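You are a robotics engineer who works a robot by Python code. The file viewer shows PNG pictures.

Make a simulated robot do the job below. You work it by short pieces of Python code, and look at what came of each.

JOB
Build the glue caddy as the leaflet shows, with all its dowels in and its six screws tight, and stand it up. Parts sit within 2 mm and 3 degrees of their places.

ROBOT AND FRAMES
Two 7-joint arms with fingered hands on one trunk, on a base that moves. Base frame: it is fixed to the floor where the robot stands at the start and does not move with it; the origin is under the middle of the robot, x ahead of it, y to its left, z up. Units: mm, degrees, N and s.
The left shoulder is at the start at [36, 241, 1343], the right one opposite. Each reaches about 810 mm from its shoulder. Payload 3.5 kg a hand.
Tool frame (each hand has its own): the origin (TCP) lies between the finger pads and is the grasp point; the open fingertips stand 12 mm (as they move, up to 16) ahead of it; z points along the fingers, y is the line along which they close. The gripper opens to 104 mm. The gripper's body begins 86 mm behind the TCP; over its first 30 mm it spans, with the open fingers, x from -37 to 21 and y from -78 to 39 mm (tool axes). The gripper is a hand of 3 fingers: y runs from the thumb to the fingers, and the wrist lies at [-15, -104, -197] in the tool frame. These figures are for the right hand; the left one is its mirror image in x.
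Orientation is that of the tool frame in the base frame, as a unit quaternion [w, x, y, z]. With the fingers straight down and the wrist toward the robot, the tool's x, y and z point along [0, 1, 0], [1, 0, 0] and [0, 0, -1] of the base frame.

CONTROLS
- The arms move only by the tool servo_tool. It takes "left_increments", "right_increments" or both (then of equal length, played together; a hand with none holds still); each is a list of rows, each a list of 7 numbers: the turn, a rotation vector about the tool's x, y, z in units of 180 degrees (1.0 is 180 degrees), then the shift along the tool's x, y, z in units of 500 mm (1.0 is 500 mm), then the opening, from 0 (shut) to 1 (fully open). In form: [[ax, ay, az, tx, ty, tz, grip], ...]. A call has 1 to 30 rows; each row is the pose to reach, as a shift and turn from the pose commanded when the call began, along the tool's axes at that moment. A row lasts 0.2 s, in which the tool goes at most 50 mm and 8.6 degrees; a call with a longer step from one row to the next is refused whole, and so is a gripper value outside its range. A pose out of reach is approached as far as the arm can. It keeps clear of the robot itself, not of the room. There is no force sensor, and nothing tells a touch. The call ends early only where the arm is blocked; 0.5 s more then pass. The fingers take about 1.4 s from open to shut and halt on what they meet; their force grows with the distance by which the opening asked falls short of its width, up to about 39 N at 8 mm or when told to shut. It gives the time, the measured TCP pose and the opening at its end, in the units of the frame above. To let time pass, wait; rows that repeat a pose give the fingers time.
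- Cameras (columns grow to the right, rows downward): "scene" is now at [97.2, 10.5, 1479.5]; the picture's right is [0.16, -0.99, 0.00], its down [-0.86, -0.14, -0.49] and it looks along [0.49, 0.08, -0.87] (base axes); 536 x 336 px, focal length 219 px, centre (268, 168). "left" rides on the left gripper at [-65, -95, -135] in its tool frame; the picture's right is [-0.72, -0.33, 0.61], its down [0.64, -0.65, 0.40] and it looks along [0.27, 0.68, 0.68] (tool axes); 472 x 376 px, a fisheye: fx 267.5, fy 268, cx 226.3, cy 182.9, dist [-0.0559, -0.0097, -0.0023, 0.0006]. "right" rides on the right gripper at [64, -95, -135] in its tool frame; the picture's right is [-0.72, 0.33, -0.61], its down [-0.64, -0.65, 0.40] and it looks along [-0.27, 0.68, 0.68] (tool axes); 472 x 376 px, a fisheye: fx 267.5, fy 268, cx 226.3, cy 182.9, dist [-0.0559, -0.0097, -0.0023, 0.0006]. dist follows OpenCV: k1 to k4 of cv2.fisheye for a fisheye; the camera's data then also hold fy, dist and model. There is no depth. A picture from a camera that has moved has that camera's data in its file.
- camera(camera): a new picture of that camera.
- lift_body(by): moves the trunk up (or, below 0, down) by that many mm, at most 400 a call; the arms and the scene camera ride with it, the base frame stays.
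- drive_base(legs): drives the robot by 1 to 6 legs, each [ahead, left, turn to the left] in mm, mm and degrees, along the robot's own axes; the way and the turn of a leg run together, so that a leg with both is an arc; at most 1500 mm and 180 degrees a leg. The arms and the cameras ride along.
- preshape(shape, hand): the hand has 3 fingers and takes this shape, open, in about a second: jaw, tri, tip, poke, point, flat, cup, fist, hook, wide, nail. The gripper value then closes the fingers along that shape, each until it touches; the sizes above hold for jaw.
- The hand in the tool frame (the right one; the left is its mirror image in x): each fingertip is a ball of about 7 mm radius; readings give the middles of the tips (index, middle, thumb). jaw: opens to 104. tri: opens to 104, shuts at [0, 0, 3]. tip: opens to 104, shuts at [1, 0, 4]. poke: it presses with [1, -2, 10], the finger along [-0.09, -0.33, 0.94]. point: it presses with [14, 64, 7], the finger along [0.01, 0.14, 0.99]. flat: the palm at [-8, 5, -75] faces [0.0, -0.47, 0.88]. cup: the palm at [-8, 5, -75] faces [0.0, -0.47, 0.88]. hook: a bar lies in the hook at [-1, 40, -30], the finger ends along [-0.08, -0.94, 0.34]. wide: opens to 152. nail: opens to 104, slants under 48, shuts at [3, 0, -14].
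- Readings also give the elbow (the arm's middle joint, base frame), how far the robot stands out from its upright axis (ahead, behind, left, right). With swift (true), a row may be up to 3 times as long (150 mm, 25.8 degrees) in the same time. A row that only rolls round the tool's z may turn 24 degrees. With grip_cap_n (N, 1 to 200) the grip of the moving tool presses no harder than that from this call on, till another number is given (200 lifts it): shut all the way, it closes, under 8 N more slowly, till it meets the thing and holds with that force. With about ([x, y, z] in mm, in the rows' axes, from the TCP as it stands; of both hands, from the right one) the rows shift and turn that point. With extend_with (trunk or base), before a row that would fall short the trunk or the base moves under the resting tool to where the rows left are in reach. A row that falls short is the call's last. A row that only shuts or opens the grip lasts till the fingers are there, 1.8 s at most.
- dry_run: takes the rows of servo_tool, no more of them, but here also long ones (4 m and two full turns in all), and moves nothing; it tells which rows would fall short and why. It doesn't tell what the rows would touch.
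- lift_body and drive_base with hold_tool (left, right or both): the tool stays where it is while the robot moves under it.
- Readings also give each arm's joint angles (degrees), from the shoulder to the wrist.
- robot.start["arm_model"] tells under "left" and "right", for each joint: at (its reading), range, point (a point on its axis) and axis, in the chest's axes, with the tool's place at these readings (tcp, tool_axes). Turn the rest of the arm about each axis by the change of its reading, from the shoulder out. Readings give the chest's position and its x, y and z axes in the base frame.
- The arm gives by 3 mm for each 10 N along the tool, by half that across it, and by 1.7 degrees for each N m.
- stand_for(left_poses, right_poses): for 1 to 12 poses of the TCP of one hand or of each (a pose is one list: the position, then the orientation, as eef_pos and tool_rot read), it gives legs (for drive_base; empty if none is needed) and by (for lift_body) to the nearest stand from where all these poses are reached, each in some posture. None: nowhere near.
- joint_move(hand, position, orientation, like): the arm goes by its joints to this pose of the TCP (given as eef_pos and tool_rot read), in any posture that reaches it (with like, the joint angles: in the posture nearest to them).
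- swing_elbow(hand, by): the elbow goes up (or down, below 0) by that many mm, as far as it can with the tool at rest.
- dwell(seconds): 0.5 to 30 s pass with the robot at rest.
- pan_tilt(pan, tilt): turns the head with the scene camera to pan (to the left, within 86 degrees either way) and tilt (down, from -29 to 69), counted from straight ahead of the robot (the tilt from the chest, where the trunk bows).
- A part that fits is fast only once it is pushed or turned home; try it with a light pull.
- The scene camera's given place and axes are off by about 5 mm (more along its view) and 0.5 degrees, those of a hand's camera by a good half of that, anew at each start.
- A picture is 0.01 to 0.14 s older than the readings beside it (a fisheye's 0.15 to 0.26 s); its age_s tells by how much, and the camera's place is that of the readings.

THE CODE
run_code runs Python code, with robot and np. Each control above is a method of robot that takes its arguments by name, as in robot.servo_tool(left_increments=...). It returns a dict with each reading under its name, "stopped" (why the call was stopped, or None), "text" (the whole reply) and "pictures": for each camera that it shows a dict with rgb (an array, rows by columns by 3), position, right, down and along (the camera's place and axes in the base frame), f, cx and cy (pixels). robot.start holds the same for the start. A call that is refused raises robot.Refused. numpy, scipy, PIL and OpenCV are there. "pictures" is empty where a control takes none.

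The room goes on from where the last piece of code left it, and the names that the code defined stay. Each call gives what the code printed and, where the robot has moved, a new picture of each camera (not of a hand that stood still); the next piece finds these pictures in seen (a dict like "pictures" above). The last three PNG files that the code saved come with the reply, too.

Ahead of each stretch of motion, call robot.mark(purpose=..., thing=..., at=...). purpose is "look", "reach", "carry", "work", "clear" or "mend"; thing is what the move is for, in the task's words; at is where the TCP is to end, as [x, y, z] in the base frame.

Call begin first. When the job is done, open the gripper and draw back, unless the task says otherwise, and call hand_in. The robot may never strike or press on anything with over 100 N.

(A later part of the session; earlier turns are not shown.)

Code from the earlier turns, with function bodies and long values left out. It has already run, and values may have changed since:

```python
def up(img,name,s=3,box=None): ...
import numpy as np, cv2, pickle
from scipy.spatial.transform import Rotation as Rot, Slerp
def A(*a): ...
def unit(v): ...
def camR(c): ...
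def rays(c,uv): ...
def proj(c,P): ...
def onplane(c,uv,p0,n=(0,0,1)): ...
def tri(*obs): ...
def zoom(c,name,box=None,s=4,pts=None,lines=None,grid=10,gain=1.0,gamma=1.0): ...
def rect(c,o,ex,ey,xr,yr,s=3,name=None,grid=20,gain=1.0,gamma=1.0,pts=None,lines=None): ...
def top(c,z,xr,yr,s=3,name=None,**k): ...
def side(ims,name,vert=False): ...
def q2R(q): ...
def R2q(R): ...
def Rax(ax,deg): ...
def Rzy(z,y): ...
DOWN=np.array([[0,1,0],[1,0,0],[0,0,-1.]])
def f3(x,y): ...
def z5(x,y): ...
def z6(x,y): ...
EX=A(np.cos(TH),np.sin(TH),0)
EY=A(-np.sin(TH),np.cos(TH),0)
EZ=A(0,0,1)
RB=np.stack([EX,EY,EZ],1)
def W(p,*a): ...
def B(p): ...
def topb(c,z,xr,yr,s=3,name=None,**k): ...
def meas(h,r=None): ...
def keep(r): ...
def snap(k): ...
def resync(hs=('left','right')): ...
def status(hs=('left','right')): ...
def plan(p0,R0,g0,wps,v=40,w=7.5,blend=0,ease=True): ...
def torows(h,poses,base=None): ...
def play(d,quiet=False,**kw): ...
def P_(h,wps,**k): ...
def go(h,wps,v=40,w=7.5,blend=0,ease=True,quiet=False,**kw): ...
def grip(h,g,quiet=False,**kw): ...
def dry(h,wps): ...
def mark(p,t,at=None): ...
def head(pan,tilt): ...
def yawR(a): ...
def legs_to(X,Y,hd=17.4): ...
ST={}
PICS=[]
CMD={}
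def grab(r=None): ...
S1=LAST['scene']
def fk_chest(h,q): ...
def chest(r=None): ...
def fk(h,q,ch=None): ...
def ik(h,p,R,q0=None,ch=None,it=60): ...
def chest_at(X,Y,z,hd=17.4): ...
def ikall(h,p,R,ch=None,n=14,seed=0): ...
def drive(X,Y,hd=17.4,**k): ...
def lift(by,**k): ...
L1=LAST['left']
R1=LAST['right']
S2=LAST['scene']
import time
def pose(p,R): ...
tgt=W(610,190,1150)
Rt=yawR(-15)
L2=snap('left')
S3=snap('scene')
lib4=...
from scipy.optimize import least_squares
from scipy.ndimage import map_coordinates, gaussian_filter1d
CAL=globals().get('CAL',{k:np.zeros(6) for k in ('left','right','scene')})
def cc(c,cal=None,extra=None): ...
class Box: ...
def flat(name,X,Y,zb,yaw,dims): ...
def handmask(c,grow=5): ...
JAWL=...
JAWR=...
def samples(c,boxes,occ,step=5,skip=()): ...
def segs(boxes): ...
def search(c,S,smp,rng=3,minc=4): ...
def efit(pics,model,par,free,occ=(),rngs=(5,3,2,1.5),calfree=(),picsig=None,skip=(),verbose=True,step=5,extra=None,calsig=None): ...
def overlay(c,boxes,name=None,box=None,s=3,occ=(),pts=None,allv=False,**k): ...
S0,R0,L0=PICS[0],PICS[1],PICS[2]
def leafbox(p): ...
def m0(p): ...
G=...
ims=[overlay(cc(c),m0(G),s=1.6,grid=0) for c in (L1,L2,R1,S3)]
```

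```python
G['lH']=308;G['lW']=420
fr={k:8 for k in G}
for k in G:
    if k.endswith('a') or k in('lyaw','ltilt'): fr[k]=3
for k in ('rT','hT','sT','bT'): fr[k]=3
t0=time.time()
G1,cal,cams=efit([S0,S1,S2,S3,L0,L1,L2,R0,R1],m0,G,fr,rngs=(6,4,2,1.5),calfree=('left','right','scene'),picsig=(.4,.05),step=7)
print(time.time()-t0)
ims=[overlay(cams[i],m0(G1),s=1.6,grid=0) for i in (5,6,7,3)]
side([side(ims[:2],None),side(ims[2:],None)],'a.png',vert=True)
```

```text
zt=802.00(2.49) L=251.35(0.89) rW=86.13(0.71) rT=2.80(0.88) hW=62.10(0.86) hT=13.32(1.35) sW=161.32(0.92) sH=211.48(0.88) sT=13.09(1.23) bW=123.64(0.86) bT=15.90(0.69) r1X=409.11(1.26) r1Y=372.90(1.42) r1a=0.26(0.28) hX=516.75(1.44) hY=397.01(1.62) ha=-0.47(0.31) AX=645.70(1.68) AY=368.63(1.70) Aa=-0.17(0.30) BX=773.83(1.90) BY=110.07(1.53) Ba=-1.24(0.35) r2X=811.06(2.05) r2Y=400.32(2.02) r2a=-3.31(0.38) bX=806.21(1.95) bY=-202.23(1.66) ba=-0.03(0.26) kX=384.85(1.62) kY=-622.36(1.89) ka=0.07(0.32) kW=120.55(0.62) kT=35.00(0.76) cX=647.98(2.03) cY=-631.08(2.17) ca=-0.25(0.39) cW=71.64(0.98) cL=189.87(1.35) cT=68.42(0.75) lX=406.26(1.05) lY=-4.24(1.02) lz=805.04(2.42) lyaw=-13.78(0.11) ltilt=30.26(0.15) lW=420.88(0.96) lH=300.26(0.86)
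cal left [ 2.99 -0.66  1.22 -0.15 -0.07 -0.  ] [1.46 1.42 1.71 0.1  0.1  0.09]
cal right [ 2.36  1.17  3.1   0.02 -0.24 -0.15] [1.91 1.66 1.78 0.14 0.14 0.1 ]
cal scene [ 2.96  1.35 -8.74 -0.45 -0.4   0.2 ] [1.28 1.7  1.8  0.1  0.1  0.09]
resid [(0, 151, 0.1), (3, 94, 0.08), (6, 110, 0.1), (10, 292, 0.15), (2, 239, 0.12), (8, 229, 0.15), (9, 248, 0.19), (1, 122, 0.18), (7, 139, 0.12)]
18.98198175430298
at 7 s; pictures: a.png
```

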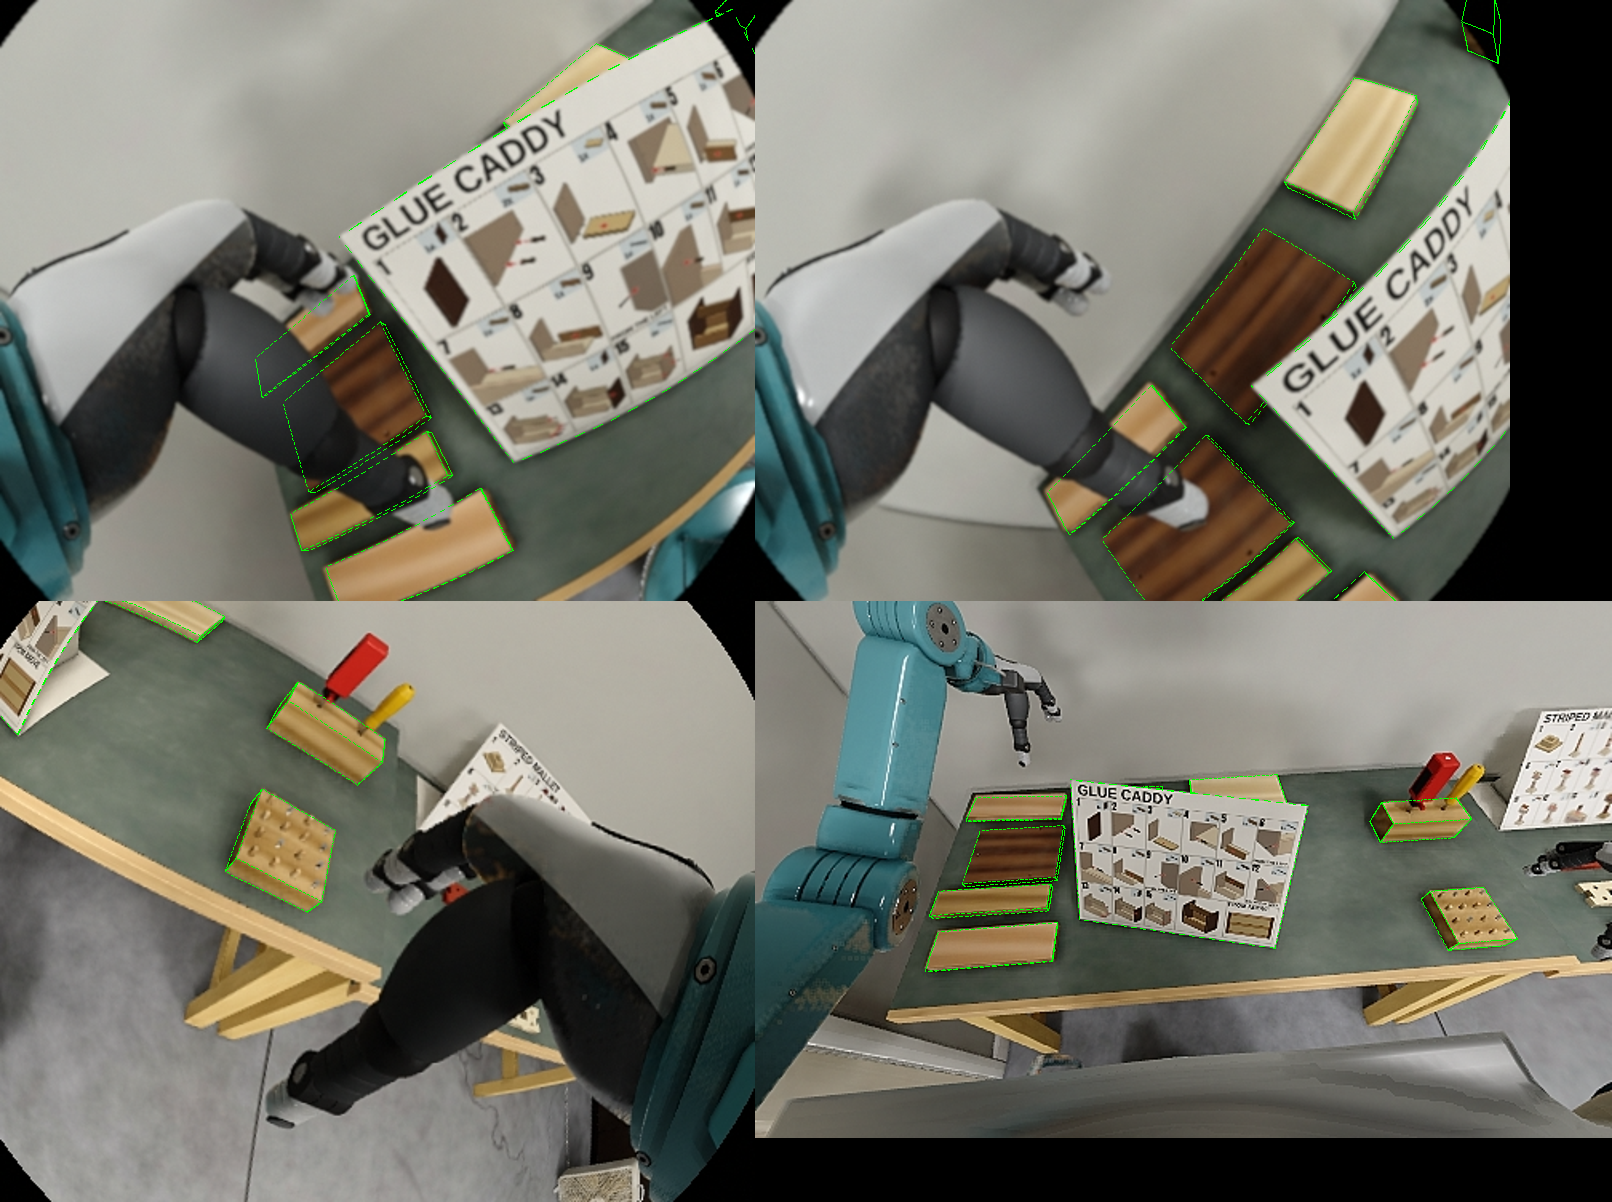

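```python
CAL.update(cal); G=G1
s3=cc(S3); s2=cc(S2); s1=cc(S1)
print('door frame foot',B(onplane(s3,(155,298),0)),B(onplane(s3,(157,272),0)),'trestle L',B(onplane(s3,(190,282),0)),B(onplane(s3,(181,283),0)),'R',B(onplane(s3,(380,257),0)),B(onplane(s3,(385,266),0)))
print('door handle',[B(x) for x in tri((s2,(191,140)),(s2,(191,140.5)))[:1]], B(onplane(s2,(191,140),W(0,680,0),EY)))
print('table corners',[B(onplane(s3,u,801)) for u in [(83,255.5),(136,119.5),(340,236)]],B(onplane(cc(R0),z5(1190,1148),801)),B(onplane(cc(R0),z5(1247,402),801)))
print('leaf foot',B(onplane(cc(R0),z5(343,229),803)),B(onplane(cc(R1),(99,96),803)))
l2=cc(L2); print('corner line',[B(tri((l2,u),(s1,(267,v)))[0]) for u,v in [((150,328),80),((100,320),60)]])
lib5=r'''
def capsules(h,q,ch=None,op=1.0):
    p,R,pts,axs=fk(h,q,ch); sx=1 if h=='right' else -1; T=lambda v:p+R@(A(v)*A(sx,1,1))
    w=pts[5]; e=pts[3]; a=7+52*op
    return [('upper',pts[1],e,52),('elbow',e-axs[3]*22,e+axs[3]*22,48),('fore',e,w,42),('wrist',w-axs[5]*22,w+axs[5]*22,47),('palm',w,T((-4,-20,-95)),42),
            ('cam',T((20,-70,-135)),T((64,-95,-135)),24),('fing',T((-2,10,-85)),T((-2,25+.6*a,-35)),22),('thumb',T((0,-35,-90)),T((0,-a*.9,-25)),17)]
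def obstacles():
    lf=leafbox(G)
    return [lf,Box('leafback',W(500,-27,900),Rax(EZ,G['lyaw'])@RB,(30,300,190)),Box('table',W(590,-135,788),RB,(610,1330,26)),Box('wallB',W(1015,0,1000),RB,(200,4000,2400)),Box('wallL',W(0,775,1000),RB,(3000,200,2400)),
            Box('doorhandle',W(170,650,1030),RB,(170,90,160)),flat('block',G['kX'],G['kY'],801,0,(121,121,52)),flat('rack',G['cX'],G['cY'],801,0,(72,190,70)),
            flat('red',650,-588,870,0,(44,44,190)),flat('yellow',650,-676,870,0,(28,28,135)),Box('leaf2',W(740,-1080,930),RB,(190,430,260))]
def clear(h,q,ch=None,op=1.0,obs=None,n=3,skip=()):
    out=[]
    for nm,a,b,r in capsules(h,q,ch,op):
        Pp=a+np.linspace(0,1,12)[:,None]*(b-a)
        for o in (obs or obstacles()):
            if o.name in skip: continue
            out.append((int(round(o.dist(Pp).min()-r)),nm,o.name))
    out.sort(); return out[:n]
def ikpath(h,poses,q0=None,ch=None):
    q=A(q0 if q0 is not None else ST['r'][h+'_joint angles']); out=[]
    for ps in poses:
        q,ep,ea=ik(h,ps[0],ps[1],q,ch,it=25); out.append((q,ep,ea))
    return out
def check(h,poses,ch=None,q0=None,obs=None,skip=(),show=True):
    res=ikpath(h,poses,q0,ch); worst={}
    for (q,ep,ea),ps in zip(res,poses):
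        for d,a,b in clear(h,q,ch,ps[2] if len(ps)>2 else 1,obs,n=6,skip=skip): worst[(a,b)]=min(d,worst.get((a,b),999))
    if show: print(h,'ik err',round(max(r[1] for r in res),1),round(max(r[2] for r in res),1),'q end',res[-1][0].round(),'elbow',B(fk(h,res[-1][0],ch)[2][3]).round(),sorted([(v,)+k for k,v in worst.items()])[:4])
    return res[-1][0]
def ori(yaw=0,pitch=0,roll=0):
    """fingers down; pitch>0: fingers swing forward; roll>0: fingers swing to the left; then yaw"""
    return Rax(EZ,yaw)@RB@Rax((1,0,0),roll)@Rax((0,1,0),-pitch)@DOWN
'''
open('lib5.py','w').write(lib5); exec(lib5)
TIP={'right':A(1.6,.3,3.4),'left':A(-1.6,.3,3.4)}
for stand in [(60,50,1224,37.4),(80,60,1224,27.4),(100,80,1194,32.4)]:
  ch=chest_at(*stand); print(stand)
  for h,Y,rl,yw in [('right',256,22,-10),('left',481,-22,0)]:
    R=ori(yw,25,rl); p=W(586,Y,810.5)-R@TIP[h]
    ps=plan(*fk(h,ST['r'][h+'_joint angles'],ch)[:2],1,[(p+A(0,0,200),R,0),(p,R,0)])
    q=ikpath(h,ps,ch=ch)[-1][0]; check(h,ps[-1:],ch,q,skip=('table',)); print('  finger dir',B(R@A(-.09 if h=='right' else .09,-.33,.94)))
```

```text
door frame foot [248.84 660.55   0.  ] [390.82 678.05   0.  ] trestle L [317.78 465.01   0.  ] [316.62 519.09   0.  ] R [ 366.21 -738.96    0.  ] [ 311.34 -750.53    0.  ]
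door handle [array([  69.86,   61.82, 1501.49])] [ 173.83  680.   1007.25]
table corners [array([295.43, 544.29, 801.  ]), array([886.3, 539.2, 801. ]), array([ 290.73, -243.61,  801.  ])] [ 292.75 -812.24  801.  ] [ 887.87 -810.28  801.  ]
leaf foot [ 542.36 -254.18  803.  ] [ 540.39 -254.91  803.  ]
corner line [array([ 690.73,  455.79, 1084.1 ]), array([ 826.78,  593.13, 1073.9 ])]
(60, 50, 1224, 37.4)
right ik err 0.0 0.0 q end [ 31. -12. -49.  58. -50. -67. 107.] elbow [287. -32. 977.] [(-1, 'palm', 'leaf'), (36, 'fing', 'leaf'), (36, 'thumb', 'leaf'), (58, 'cam', 'leaf')]
  finger dir [ 0.15  0.27 -0.95]
left ik err 0.0 0.0 q end [ 39.  11.   2.  44.  69. -42. -49.] elbow [ 173.  411. 1002.] [(72, 'wrist', 'wallL'), (84, 'fore', 'doorhandle'), (85, 'fore', 'wallL'), (85, 'palm', 'wallL')]
  finger dir [ 0.1  -0.29 -0.95]
(80, 60, 1224, 27.4)
right ik err 0.0 0.0 q end [ 31. -20. -54.  52. -52. -63. 108.] elbow [273. -23. 989.] [(-1, 'palm', 'leaf'), (36, 'fing', 'leaf'), (36, 'thumb', 'leaf'), (58, 'cam', 'leaf')]
  finger dir [ 0.15  0.27 -0.95]
left ik err 0.0 0.0 q end [ 19.  19.  10.  70.  65. -44. -35.] elbow [159. 421. 959.] [(68, 'wrist', 'wallL'), (78, 'fore', 'doorhandle'), (85, 'fore', 'wallL'), (85, 'palm', 'wallL')]
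  finger dir [ 0.1  -0.29 -0.95]
(100, 80, 1194, 32.4)
right ik err 0.2 0.0 q end [ 25. -10. -54.  75. -48. -74.  99.] elbow [296. -40. 928.] [(-1, 'palm', 'leaf'), (35, 'fing', 'leaf'), (36, 'thumb', 'leaf'), (58, 'cam', 'leaf')]
  finger dir [ 0.15  0.27 -0.95]
left ik err 0.0 0.0 q end [ 19.  16.   5.  79.  58. -47. -25.] elbow [151. 432. 924.] [(65, 'wrist', 'wallL'), (75, 'fore', 'doorhandle'), (85, 'fore', 'wallL'), (85, 'palm', 'wallL')]
  finger dir [ 0.1  -0.29 -0.95]
at 7 s; pictures: none, as the robot has not moved
```

```python
lf=[leafbox(G)]
res=[]
for stand in [(60,90,1224,37.4),(80,120,1224,27.4)]:
  ch=chest_at(*stand)
  for Y in (256,296):
    for yw in (-40,-25,-10):
      for pt in (15,30,45):
        for rl in (10,16,22):
            R=ori(yw,pt,rl); p=W(586,Y,810.5)-R@TIP['right']; fd=B(R@A(-.09,-.33,.94))
            if fd[1]<.12: continue
            q,ep,ea=ik('right',p,R,A(31,-12,-49,58,-50,-67,107),ch,it=30)
            if ep>1: continue
            res.append((clear('right',q,ch,0,lf,n=2),stand,Y,yw,pt,rl,fd.round(2),q.round()))
res.sort(key=lambda r:-r[0][0][0])
for Y in (256,296):
    for r in [r for r in res if r[2]==Y][:6]: print(r)
```

```text
([(36, 'palm', 'leaf'), (50, 'fing', 'leaf')], (60, 90, 1224, 37.4), 256, -40, 15, 16, array([ 0.06,  0.19, -0.98]), array([ 43., -22., -44.,  40., -40., -88., 117.]))
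([(36, 'palm', 'leaf'), (50, 'fing', 'leaf')], (80, 120, 1224, 27.4), 256, -40, 15, 16, array([ 0.06,  0.19, -0.98]), array([ 47., -22., -70.,  41., -17., -90., 123.]))
([(28, 'palm', 'leaf'), (43, 'fing', 'leaf')], (60, 90, 1224, 37.4), 256, -40, 15, 22, array([ 0.13,  0.27, -0.95]), array([ 36., -22., -38.,  47., -50., -84., 118.]))
([(28, 'palm', 'leaf'), (43, 'fing', 'leaf')], (80, 120, 1224, 27.4), 256, -40, 15, 22, array([ 0.13,  0.27, -0.95]), array([ 37., -22., -54.,  48., -39., -86., 120.]))
([(23, 'palm', 'leaf'), (40, 'fing', 'leaf')], (60, 90, 1224, 37.4), 256, -25, 30, 22, array([ 0.29,  0.18, -0.94]), array([ 32., -18., -47.,  48., -59., -80., 120.]))
([(23, 'palm', 'leaf'), (40, 'fing', 'leaf')], (80, 120, 1224, 27.4), 256, -25, 30, 22, array([ 0.29,  0.18, -0.94]), array([ 29., -21., -53.,  49., -61., -78., 118.]))
([(61, 'palm', 'leaf'), (81, 'fing', 'leaf')], (60, 90, 1224, 37.4), 296, -25, 15, 16, array([ 0.01,  0.2 , -0.98]), array([ 40., -22., -41.,  44., -44., -77., 106.]))
([(61, 'palm', 'leaf'), (81, 'fing', 'leaf')], (80, 120, 1224, 27.4), 296, -25, 15, 16, array([ 0.01,  0.2 , -0.98]), array([ 42., -22., -63.,  45., -28., -79., 110.]))
([(52, 'palm', 'leaf'), (73, 'fing', 'leaf')], (60, 90, 1224, 37.4), 296, -25, 15, 22, array([ 0.05,  0.29, -0.95]), array([ 35., -19., -42.,  50., -46., -74., 110.]))
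([(52, 'palm', 'leaf'), (73, 'fing', 'leaf')], (80, 120, 1224, 27.4), 296, -25, 15, 22, array([ 0.05,  0.29, -0.95]), array([ 34., -22., -51.,  51., -43., -73., 108.]))
([(50, 'palm', 'leaf'), (75, 'fing', 'leaf')], (60, 90, 1224, 37.4), 296, -10, 30, 16, array([ 0.21,  0.15, -0.97]), array([ 33., -16., -51.,  50., -55., -71., 109.]))
([(50, 'palm', 'leaf'), (75, 'fing', 'leaf')], (80, 120, 1224, 27.4), 296, -10, 30, 16, array([ 0.21,  0.15, -0.97]), array([ 31., -19., -57.,  51., -56., -68., 107.]))
at 7 s; pictures: none, as the robot has not moved
```

```python
def endview(c,X,Y,wd,s=5): return rect(cc(c),W(X,Y,801),EX,-EZ,(-wd/2-10,wd/2+10),(-28,10),s,grid=0,gamma=.8)
rows=[]
for c in (S0,S1,S2,S3,L1,L2):
    rows.append(side([endview(c,409,G['r1Y']-125-4,80),endview(c,517,G['hY']-125,60),endview(c,804,G['r2Y']-129,80)],None))
side(rows,'a.png',vert=True)
side([zoom(S0,None,(150,150,190,215),12,grid=0,gamma=.8),zoom(S3,None,(170,110,210,230),8,grid=0,gamma=.8),zoom(L1,None,(260,260,330,355),9,grid=0,gamma=.8)],'b.png')
```

```text
at 7 s; pictures: a.png, b.png
```

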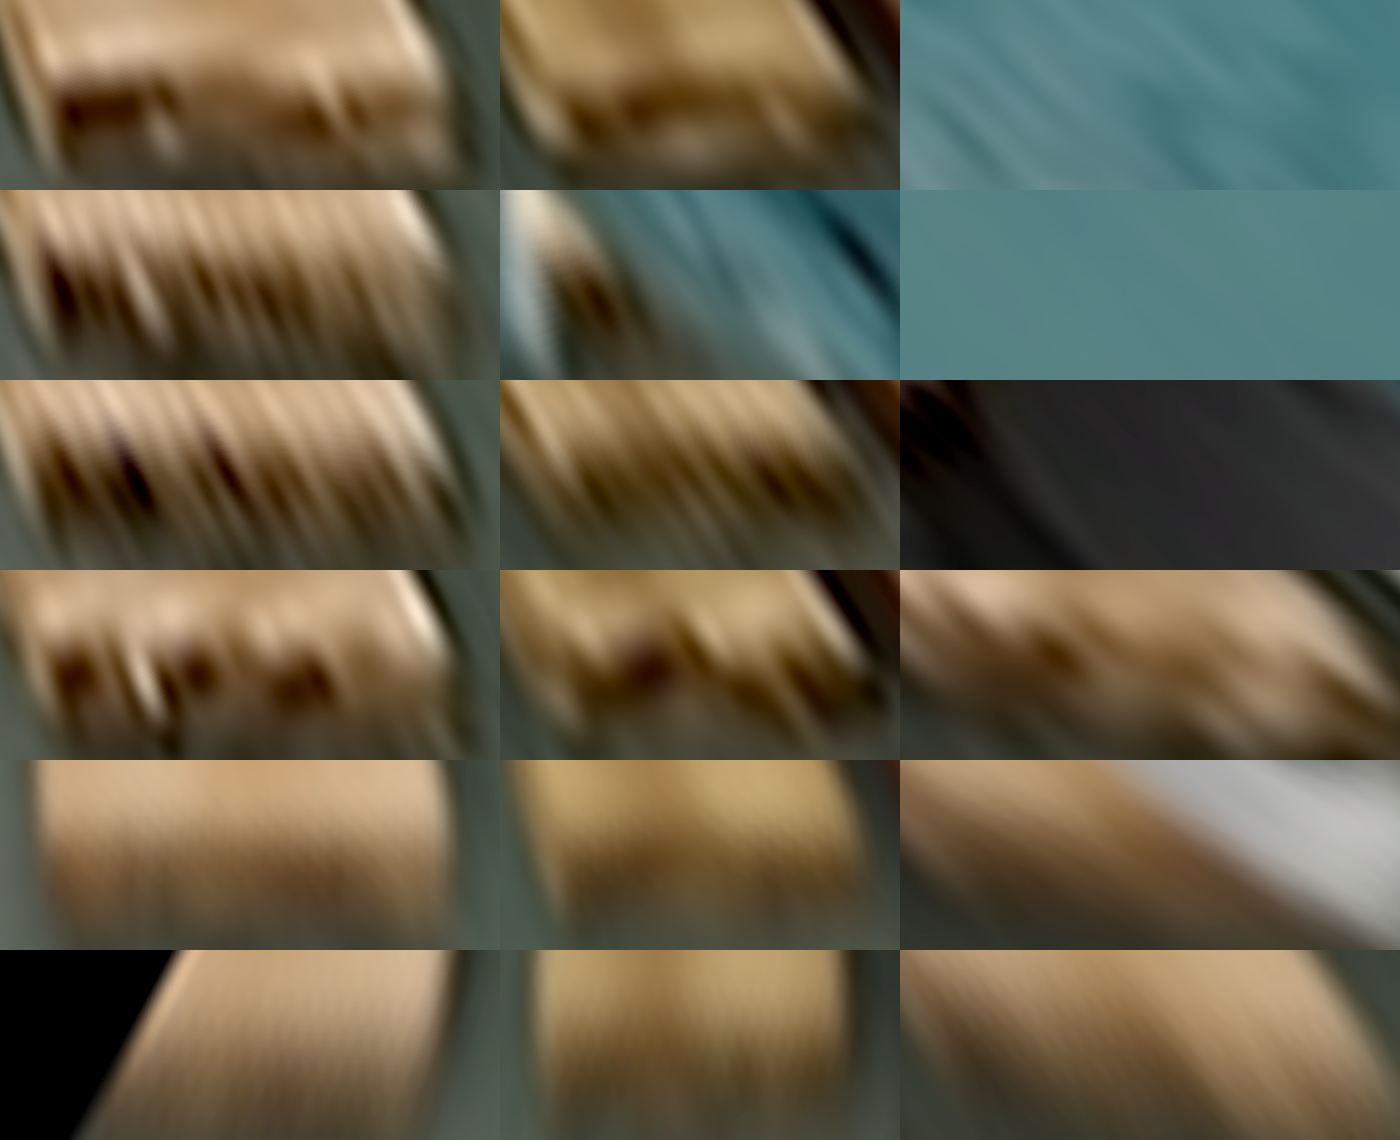

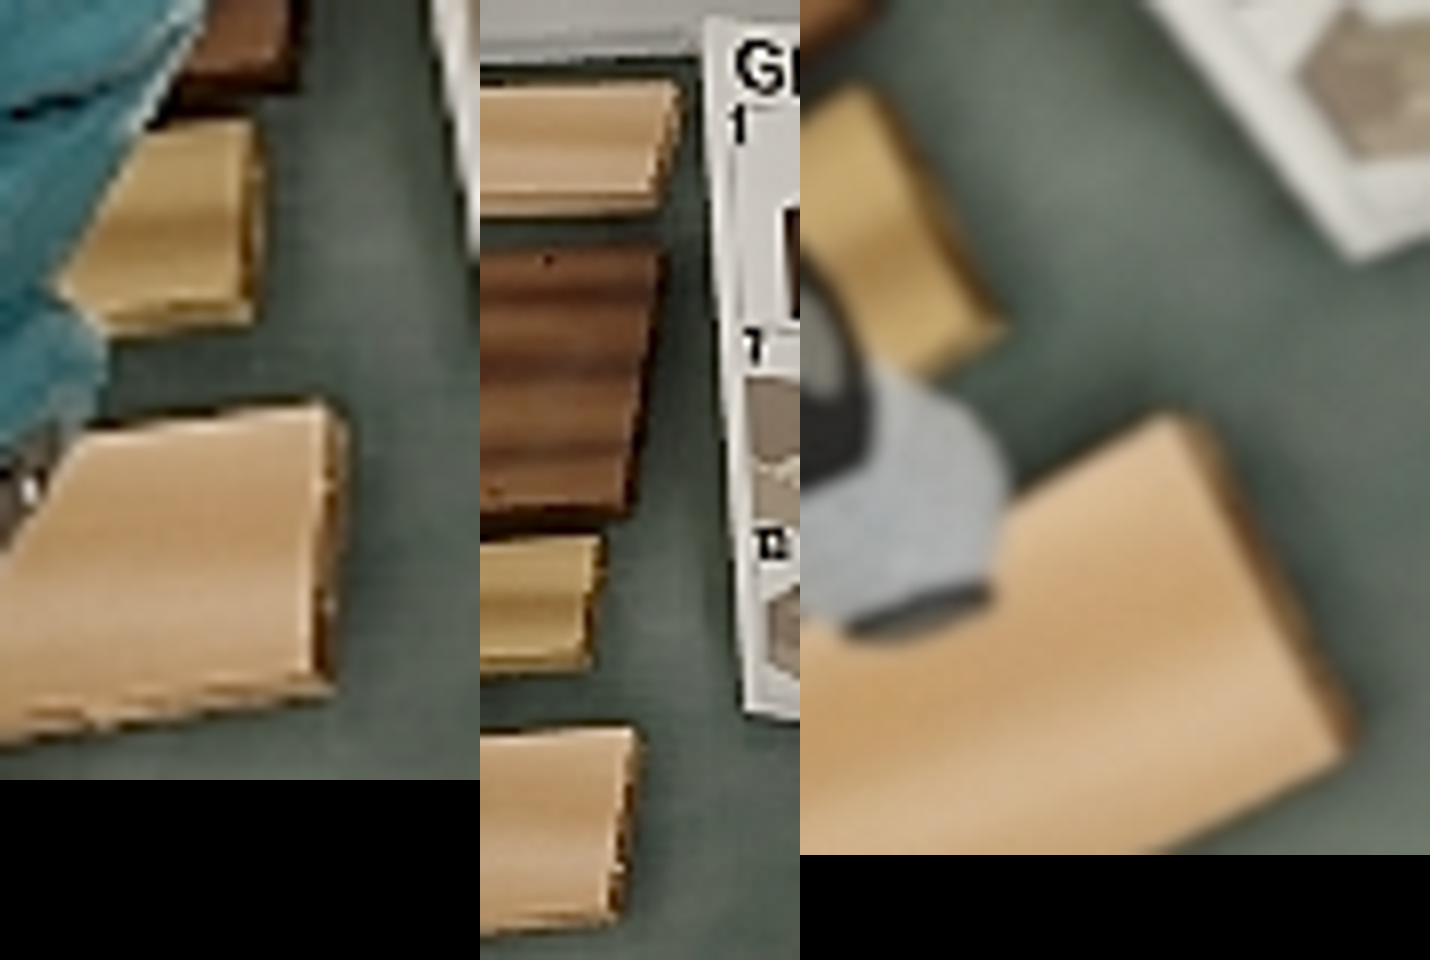

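```python
ch=chest_at(60,40,1174)
for nm,p,R in [('handle',W(517,397,810),ori(0)),('stage',W(350,85,810),ori(-6)),('stage up',W(350,85,900),ori(-6)),('hook',W(676,368,817),ori(0,-8)),('pull',W(450,368,817),ori(0,-8)),('rail1',W(409,370,810),ori(0))]:
    print(nm,end=' '); q,_,_=ik('left',p,R,None,ch); check('left',[(p,R,.8)],ch,q,skip=('table',))
resync()
tgt=W(455,357,1130)
mark('reach','handle bar',W(517,397,960))
go('left',[(W(560,280,1150),ori(-8),.9),(tgt,ori(0),.72)],blend=40)
drive(60,40)
lift(-170)
print(ST['r']['text'])
L3=snap('left'); S4=snap('scene')
overlay(cc(L3),m0(G),'a.png',s=3,grid=20)
```

```text
handle left ik err 0.0 0.0 q end [  9.  35.  -1. 109.  30. -75.  12.] elbow [147. 451. 929.] [(88, 'elbow', 'doorhandle'), (103, 'upper', 'doorhandle'), (113, 'fore', 'doorhandle'), (151, 'cam', 'leaf')]
stage left ik err 0.0 0.0 q end [  6.  13. -54. 133. -18. -99.  44.] elbow [125. 325. 875.] [(18, 'fing', 'leaf'), (82, 'fing', 'leafback'), (92, 'palm', 'leaf'), (106, 'thumb', 'leaf')]
stage up left ik err 0.0 0.0 q end [  65.   22.  -89.  142.   29. -114.   99.] elbow [ 350.  365. 1041.] [(63, 'fing', 'leaf'), (82, 'fing', 'leafback'), (136, 'palm', 'leafback'), (137, 'palm', 'leaf')]
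hook left ik err 0.0 0.0 q end [ 51.  20. -17.  56.  26. -71.   2.] elbow [ 321.  378. 1003.] [(112, 'cam', 'leaf'), (145, 'wrist', 'leaf'), (159, 'fing', 'wallB'), (169, 'elbow', 'doorhandle')]
pull left ik err 0.0 0.0 q end [  3.  35.  -0. 121.  30. -88.  18.] elbow [122. 454. 927.] [(86, 'elbow', 'doorhandle'), (101, 'upper', 'doorhandle'), (111, 'fore', 'doorhandle'), (150, 'palm', 'leaf')]
rail1 left ik err 0.0 0.0 q end [-15.  35.   7. 132.  26. -75.  18.] elbow [ 45. 456. 930.] [(89, 'elbow', 'doorhandle'), (104, 'upper', 'doorhandle'), (114, 'fore', 'doorhandle'), (153, 'elbow', 'wallL')]
left bench [ 455.16  356.92 1126.9 ] off [ 0.16 -0.08 -3.1 ] ang [-0.12 -0.23 -0.25] open 72.1 q [26.2, 35.7, 3.7, 118.6, 36.8, -101.8, 13.5] elbow [ 152.  421. 1133.]
t 8.7 robot bench [-3.38  1.58] head 17.9 chest z 1344.0 stopped None
left bench [ 523.65  389.53 1127.5 ] off [0. 0. 0.] ang [0. 0. 0.] open 73.2 q [26.3, 35.7, 3.5, 118.5, 36.8, -101.9, 13.5] elbow [ 221.  454. 1133.]
right bench [ 329.8  -468.14 1096.5 ] off [0. 0. 0.] ang [0. 0. 0.] open 103.4 q [-25.2, 38.0, 59.1, 126.4, 65.7, -90.4, -10.3] elbow [   4. -406. 1137.]
t 10.2 robot bench [62.71 40.6 ] head 17.4 chest z 1343.3 stopped None
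left bench [523.77 389.91 958.5 ] off [0. 0. 0.] ang [0. 0. 0.] open 73.2 q [24.5, 46.6, 4.4, 127.4, 45.3, -97.9, 23.3] elbow [221. 499. 981.]
right bench [ 331.37 -467.48  926.7 ] off [0. 0. 0.] ang [0. 0. 0.] open 103.4 q [-28.9, 34.9, 67.2, 129.8, 71.6, -87.4, -12.4] elbow [   2. -396.  981.]
t 12.8 robot bench [62.96 40.74] head 17.4 chest z 1174.8 stopped None
t: 12.8
left_eef_pos: [383.2, 528.7, 958.5]
left_tool_rot: [0.001, 0.596, 0.803, 0.001]
left_opening: 73.2
left_shape: jaw
left_fingertips: [[-5.5, 45.0, 4.5], [11.5, 44.2, 4.0], [-0.1, -46.0, 2.4]]
left_joint angles: [24.5, 46.6, 4.4, 127.4, 45.3, -97.9, 23.3]
left_elbow: [61.8, 542.6, 981.0]
right_eef_pos: [456.0, -347.0, 926.7]
right_tool_rot: [0.0, 0.593, 0.806, 0.001]
right_opening: 103.4
right_shape: jaw
right_fingertips: [[6.0, 58.0, 2.7], [-10.6, 58.5, 3.9], [-0.4, -59.1, 2.0]]
right_joint angles: [-28.9, 34.9, 67.2, 129.8, 71.6, -87.4, -12.4]
right_elbow: [120.6, -377.4, 981.4]
trunk travel left (down, up): [-268.0, 486.0]
robot x, y, heading: [47.9, 57.7, 17.4]
stands out: [533.0, 240.0, 537.0, 563.0]
chest position: [99.9, 73.1, 1174.8]
chest axes: [[0.9434, 0.2939, -0.1537], [-0.2974, 0.9548, 0.0], [0.1468, 0.0457, 0.9881]]
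head pan, tilt: [-4.9, 55.0]
at 13 s; pictures: scene, right, left, a.png
```

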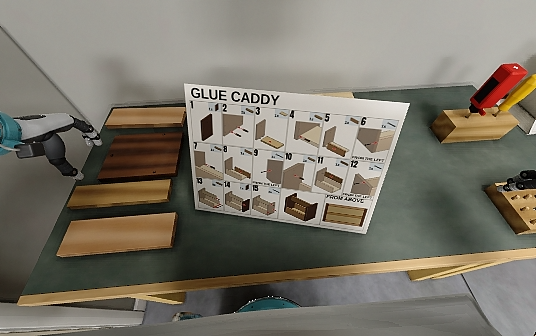

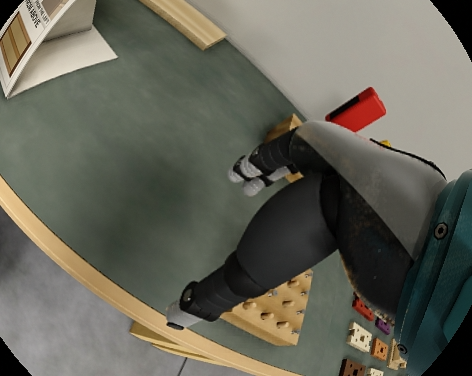

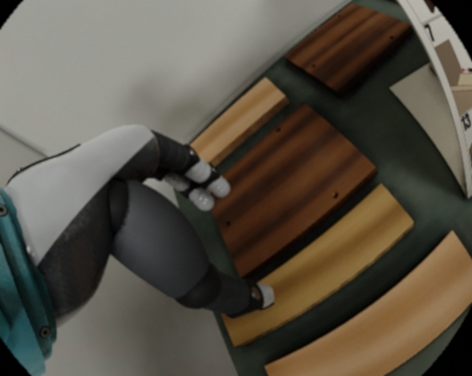

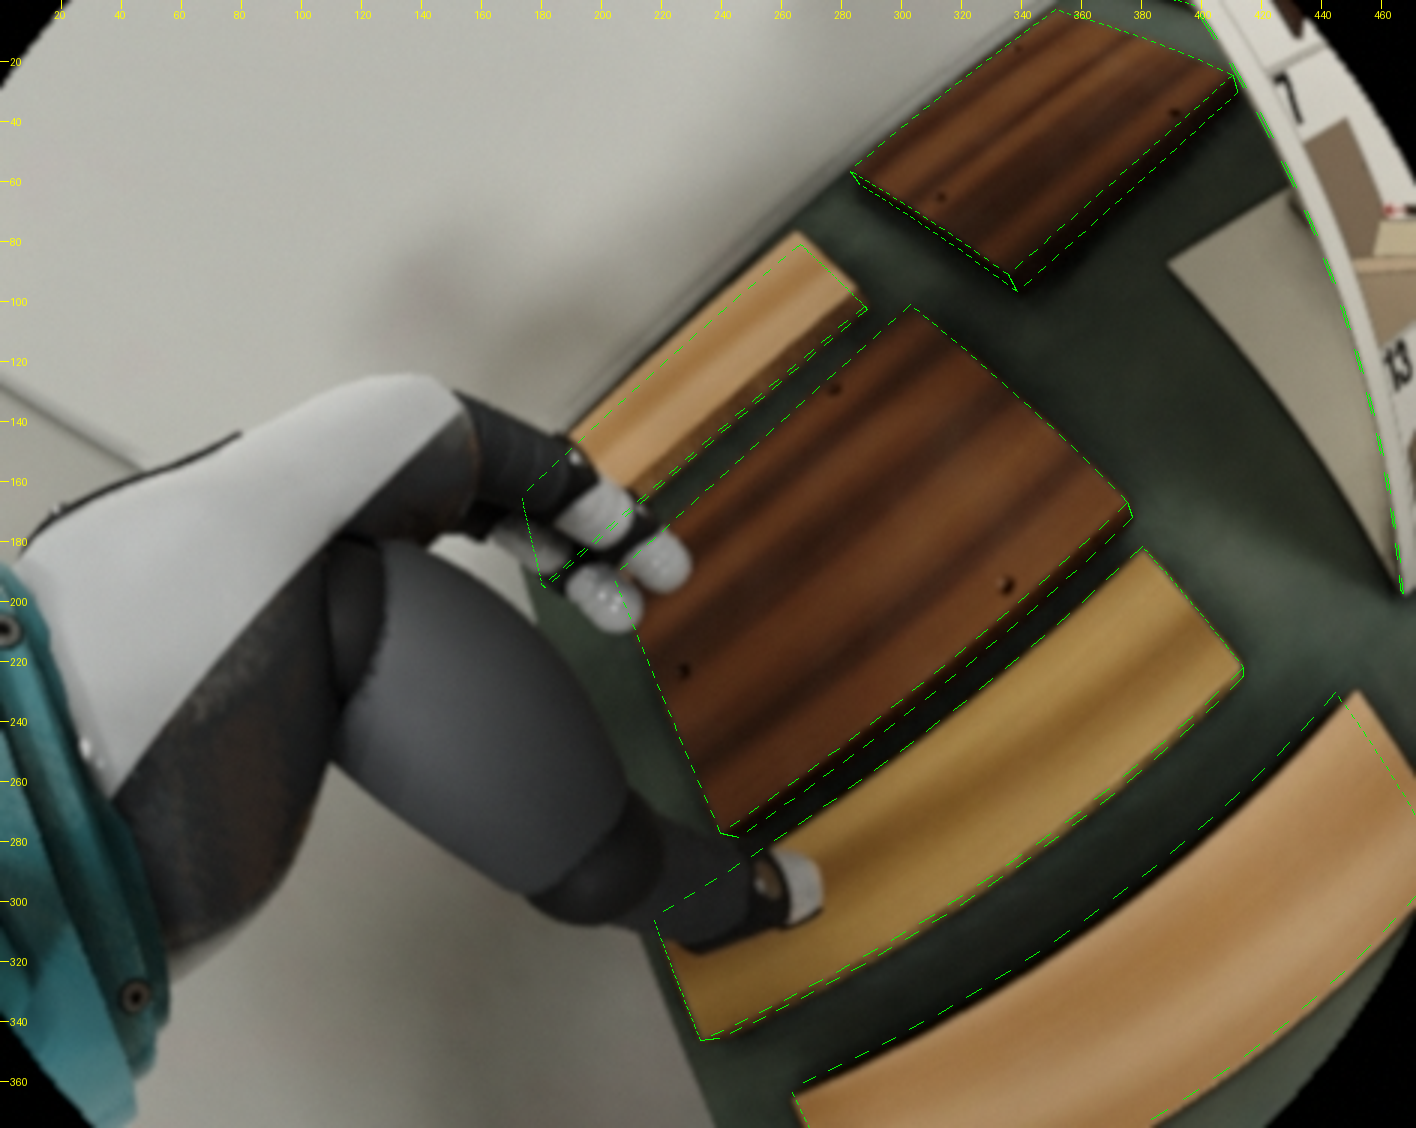

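```python
R2=snap('right'); R2['masks']=[JAWR]
L3['masks']=[[(0,180),(80,140),(135,120),(160,130),(200,148),(232,185),(215,213),(190,205),(155,180),(190,205),(215,258),(275,283),(277,308),(230,322),(175,310),(112,255),(95,300),(55,330),(45,376),(0,376)]]
S4['masks']=[[(0,105),(75,110),(108,140),(85,185),(0,160)],[(495,165),(536,165),(536,200),(495,200)]]
G.update(rT=18,hT=18,sT=18,bT=18,rW=80,hW=60,r1Y=368,r2Y=395,r2X=808,r1X=408,zt=800)
fr.update(rT=1,hT=1,sT=1,bT=1)
ALL=[S0,S1,S2,S3,S4,L0,L1,L2,L3,R0,R1,R2]
G1,cal,cams=efit(ALL,m0,G,fr,rngs=(3,2,1.3),calfree=('left','right','scene'),picsig=(.4,.05),step=8)
overlay(cams[8],m0(G1),'a.png',s=3,grid=20)
lf=leafbox(G1)
rect(cams[4],lf.c,-lf.R[:,1],-lf.R[:,2],(-215,215),(-155,155),3.6,'b.png',grid=0)
```

```text
zt=800.09(2.12) L=250.28(0.61) rW=80.77(0.31) rT=16.80(0.39) hW=60.37(0.32) hT=16.64(0.53) sW=160.46(0.53) sH=210.97(0.56) sT=16.57(0.52) bW=123.20(0.80) bT=16.85(0.51) r1X=406.29(1.00) r1Y=368.49(1.11) r1a=0.02(0.15) hX=515.79(1.10) hY=396.81(1.21) ha=-0.14(0.15) AX=644.22(1.22) AY=368.69(1.30) Aa=-0.03(0.18) BX=772.17(1.33) BY=111.29(1.38) Ba=-1.25(0.32) r2X=809.99(1.42) r2Y=396.80(1.58) r2a=-3.12(0.26) bX=806.60(1.43) bY=-201.59(1.45) ba=0.08(0.27) kX=385.41(1.39) kY=-622.64(1.38) ka=0.11(0.27) kW=120.56(0.54) kT=35.43(0.59) cX=649.00(1.65) cY=-631.27(1.65) ca=-0.12(0.34) cW=71.60(0.92) cL=190.07(1.22) cT=68.81(0.69) lX=405.66(0.88) lY=-4.10(0.93) lz=805.67(2.14) lyaw=-13.69(0.10) ltilt=30.37(0.13) lW=420.88(0.65) lH=299.87(0.61)
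cal left [ 2.94 -0.98  1.06 -0.26 -0.09 -0.01] [1.37 1.34 1.59 0.07 0.08 0.08]
cal right [ 1.87  1.31  2.96 -0.03 -0.24 -0.18] [1.7  1.5  1.59 0.12 0.12 0.09]
cal scene [ 4.28  1.18 -9.49 -0.5  -0.55  0.18] [0.99 1.51 1.71 0.07 0.07 0.08]
resid [(0, 126, 0.07), (3, 81, 0.08), (6, 93, 0.06), (10, 235, 0.08), (12, 312, 0.12), (2, 214, 0.15), (8, 180, 0.13), (9, 193, 0.19), (11, 289, 0.13), (1, 103, 0.14), (7, 119, 0.16), (13, 85, 0.17)]
at 13 s; pictures: a.png, b.png
```

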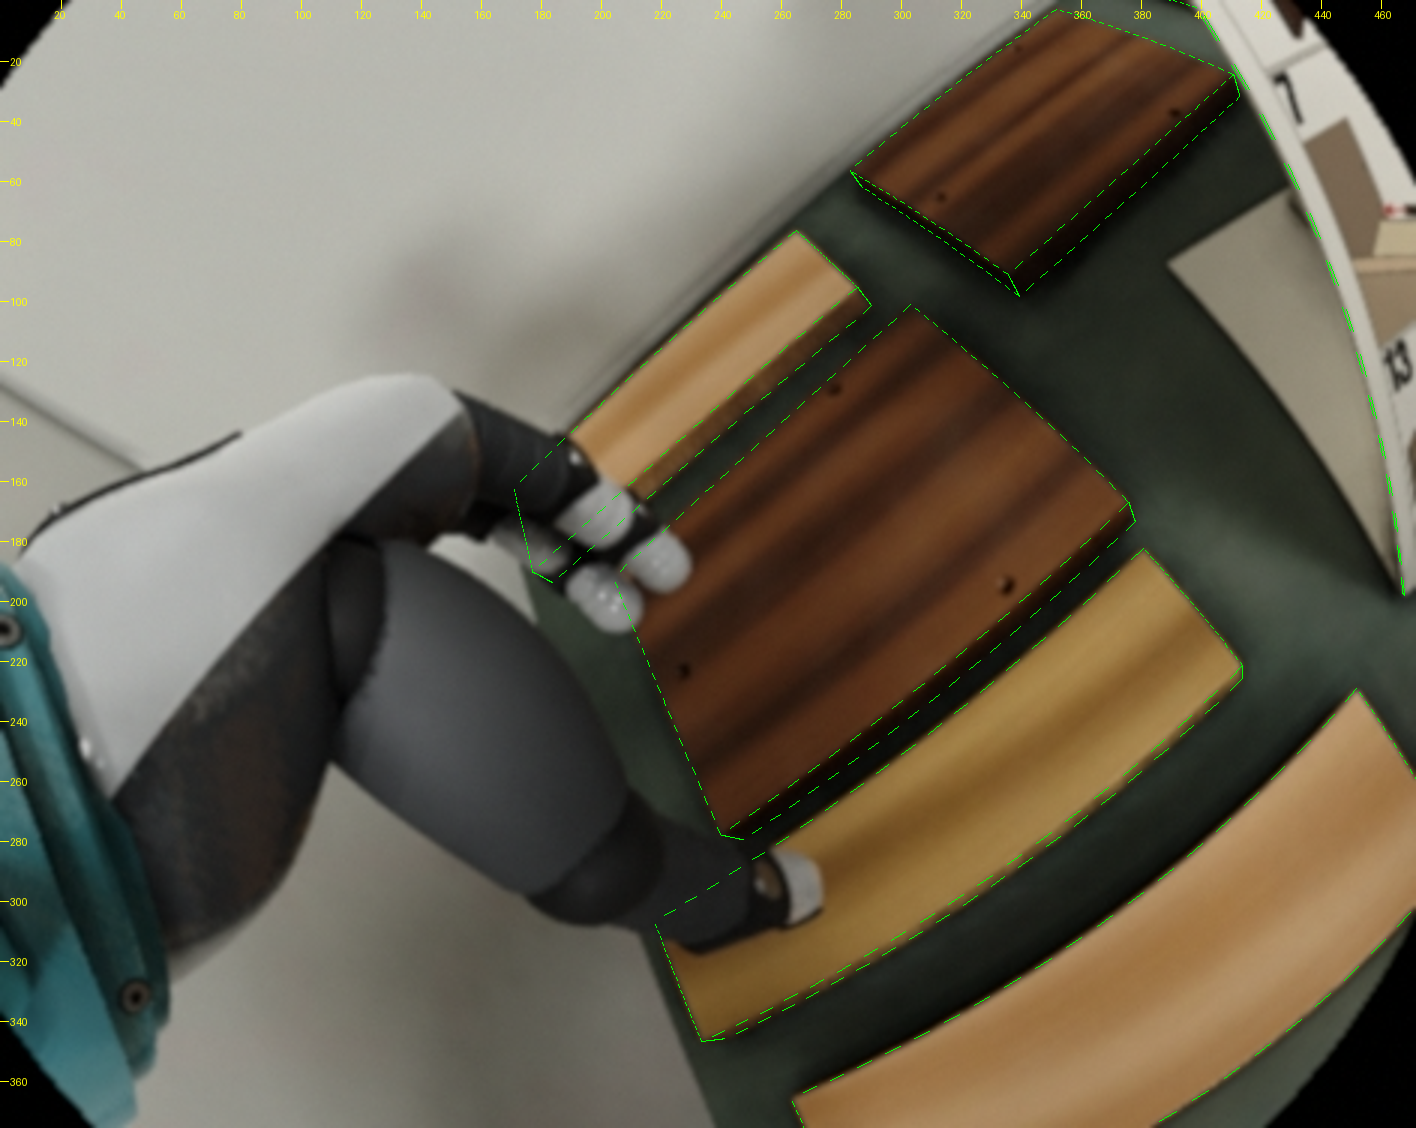

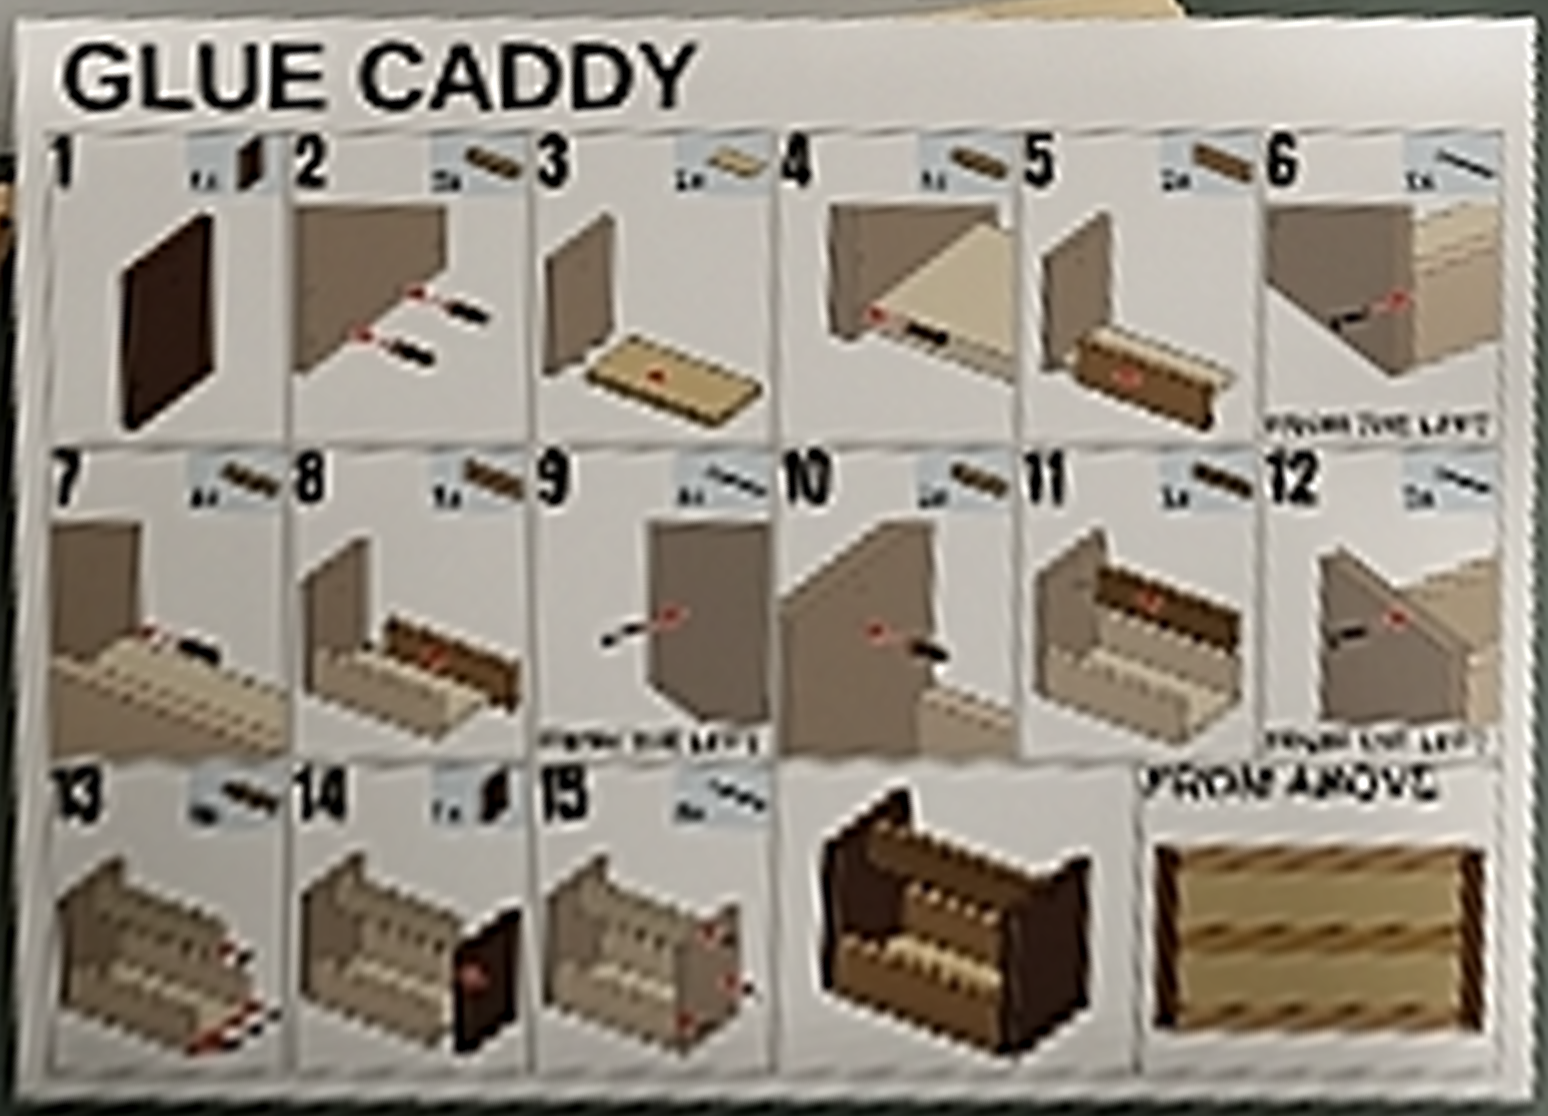

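```python
CAL.update(cal); G=G1
def toolview(c,h,plane='yz',s=6,name=None,off=0,ur=(-140,100),vr=(-160,30),**k):
    p=A(c[h+'_eef_pos']); R=q2R(c[h+'_tool_rot']); ax={'x':0,'y':1,'z':2}; a,b=ax[plane[0]],ax[plane[1]]; n=3-a-b
    tips=p+A(c[h+'_fingertips'])@R.T
    return rect(cc(c),p+R[:,n]*off,R[:,a],R[:,b],ur,vr,s,name,pts=tips,**k)
side([toolview(S4,'left',s=4,off=-5,gamma=.7),toolview(L3,'left',s=4,off=-5,gamma=.7)],'a.png')
```

```text
at 13 s; pictures: a.png
```

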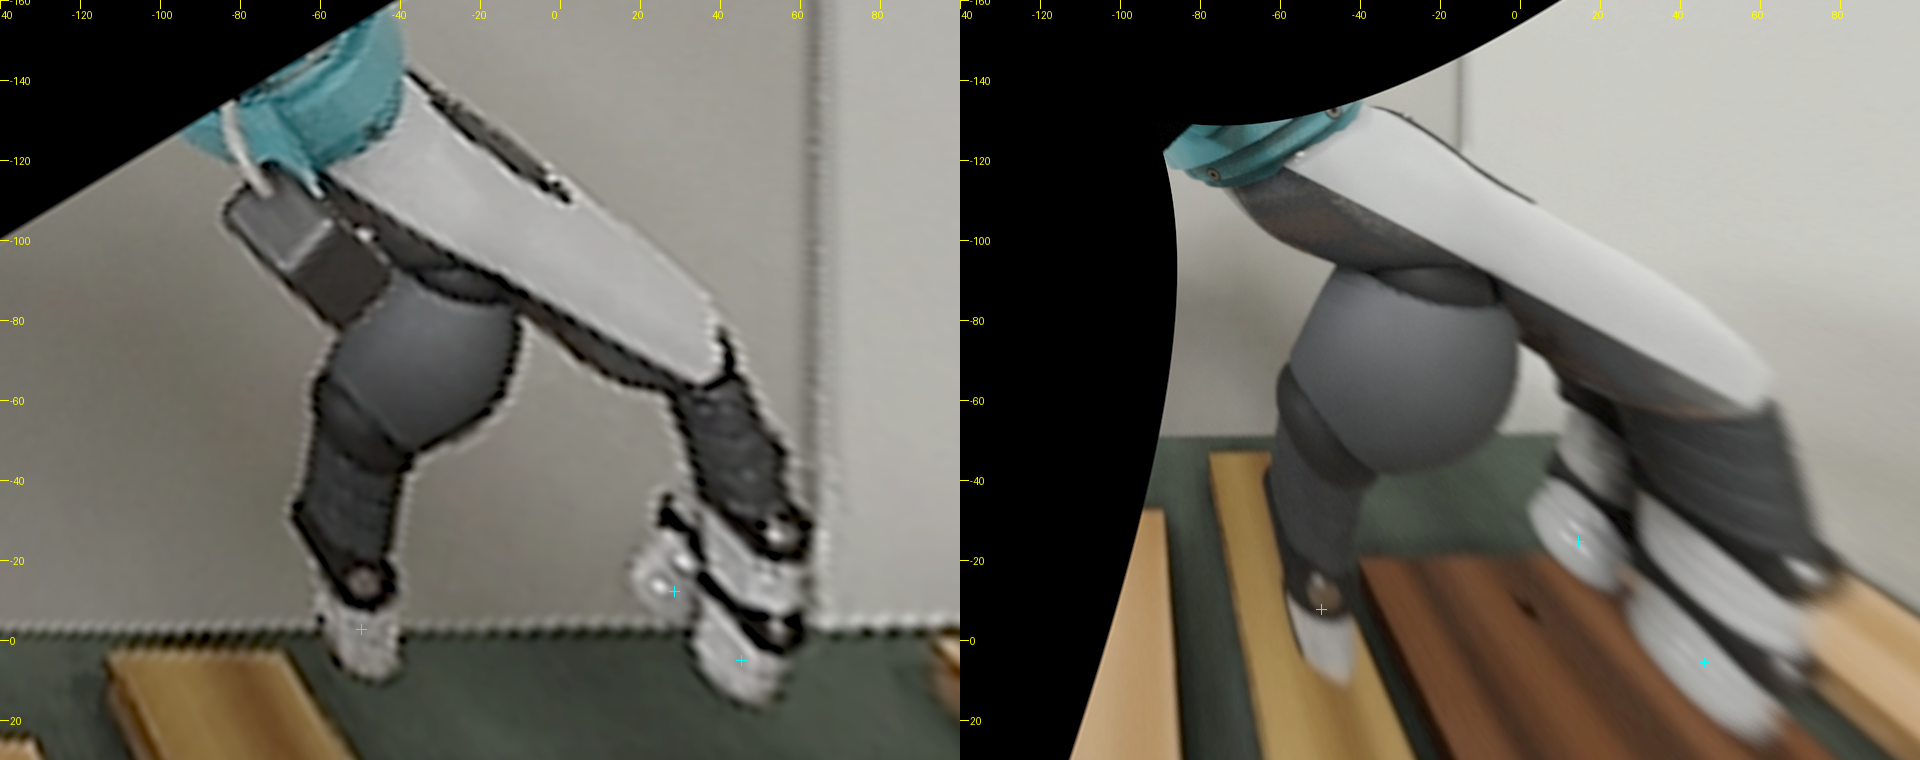

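```python
ZT=800.
def settle(h,p,R=None,tol=.5,n=2,**k):
    """correct the commanded pose so that the measured one is at p,R (free air)"""
    for _ in range(n):
        pm,Rm=meas(h); dp=p-pm; dR=np.eye(3) if R is None else R@Rm.T
        if np.linalg.norm(dp)<tol and np.degrees(Rot.from_matrix(dR).magnitude())<.25: break
        go(h,[(CMD[h][0]+dp,dR@CMD[h][1])],quiet=True,**k)
def aim(h,p,R):
    """commanded pose that should bring the measured pose to p,R, given the present offset"""
    pm,Rm=meas(h); return p+(CMD[h][0]-pm), CMD[h][1]@Rm.T@R
pg=W(514,396.8,814.5)
dry('left',[(pg,ori(0)),(W(510,396,850),ori(0)),(W(370,330,855),ori(0)),(W(352,85,850),ori(-6)),(W(352,85,815),ori(-6))])
mark('reach','handle bar',pg)
go('left',[(pg+A(0,0,30),ori(0),.63)])
print(ST['r']['left_fingertips'])
```

```text
left hand would fall short: row 3, 4, 5, 6 (row 3: joint 4 at its end (1 is at the shoulder); short by 28.0 mm and 0.0 degrees; the last pose is in reach with the trunk moved by 100.0 mm; with extend_with the robot looks for a place from which the rows are in reach)
left fingertips at the last pose, as now bent (base frame): [[355.0, 190.0, 810.0], [351.0, 206.0, 810.0], [266.0, 178.0, 811.0]]
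left bench [514.59 399.08 841.5 ] off [ 0.59  2.28 -3.  ] ang [-0.02 -0.16 -0.15] open 65.3 q [6.1, 41.3, 4.7, 122.1, 34.7, -78.5, 17.7] elbow [155. 481. 946.]
t 14.3 robot bench [62.99 40.83] head 17.4 chest z 1174.7 stopped None
[[-6.6, 39.6, 3.8], [11.4, 39.9, 4.4], [-0.4, -40.3, 3.1]]
at 14 s; pictures: scene, left
```

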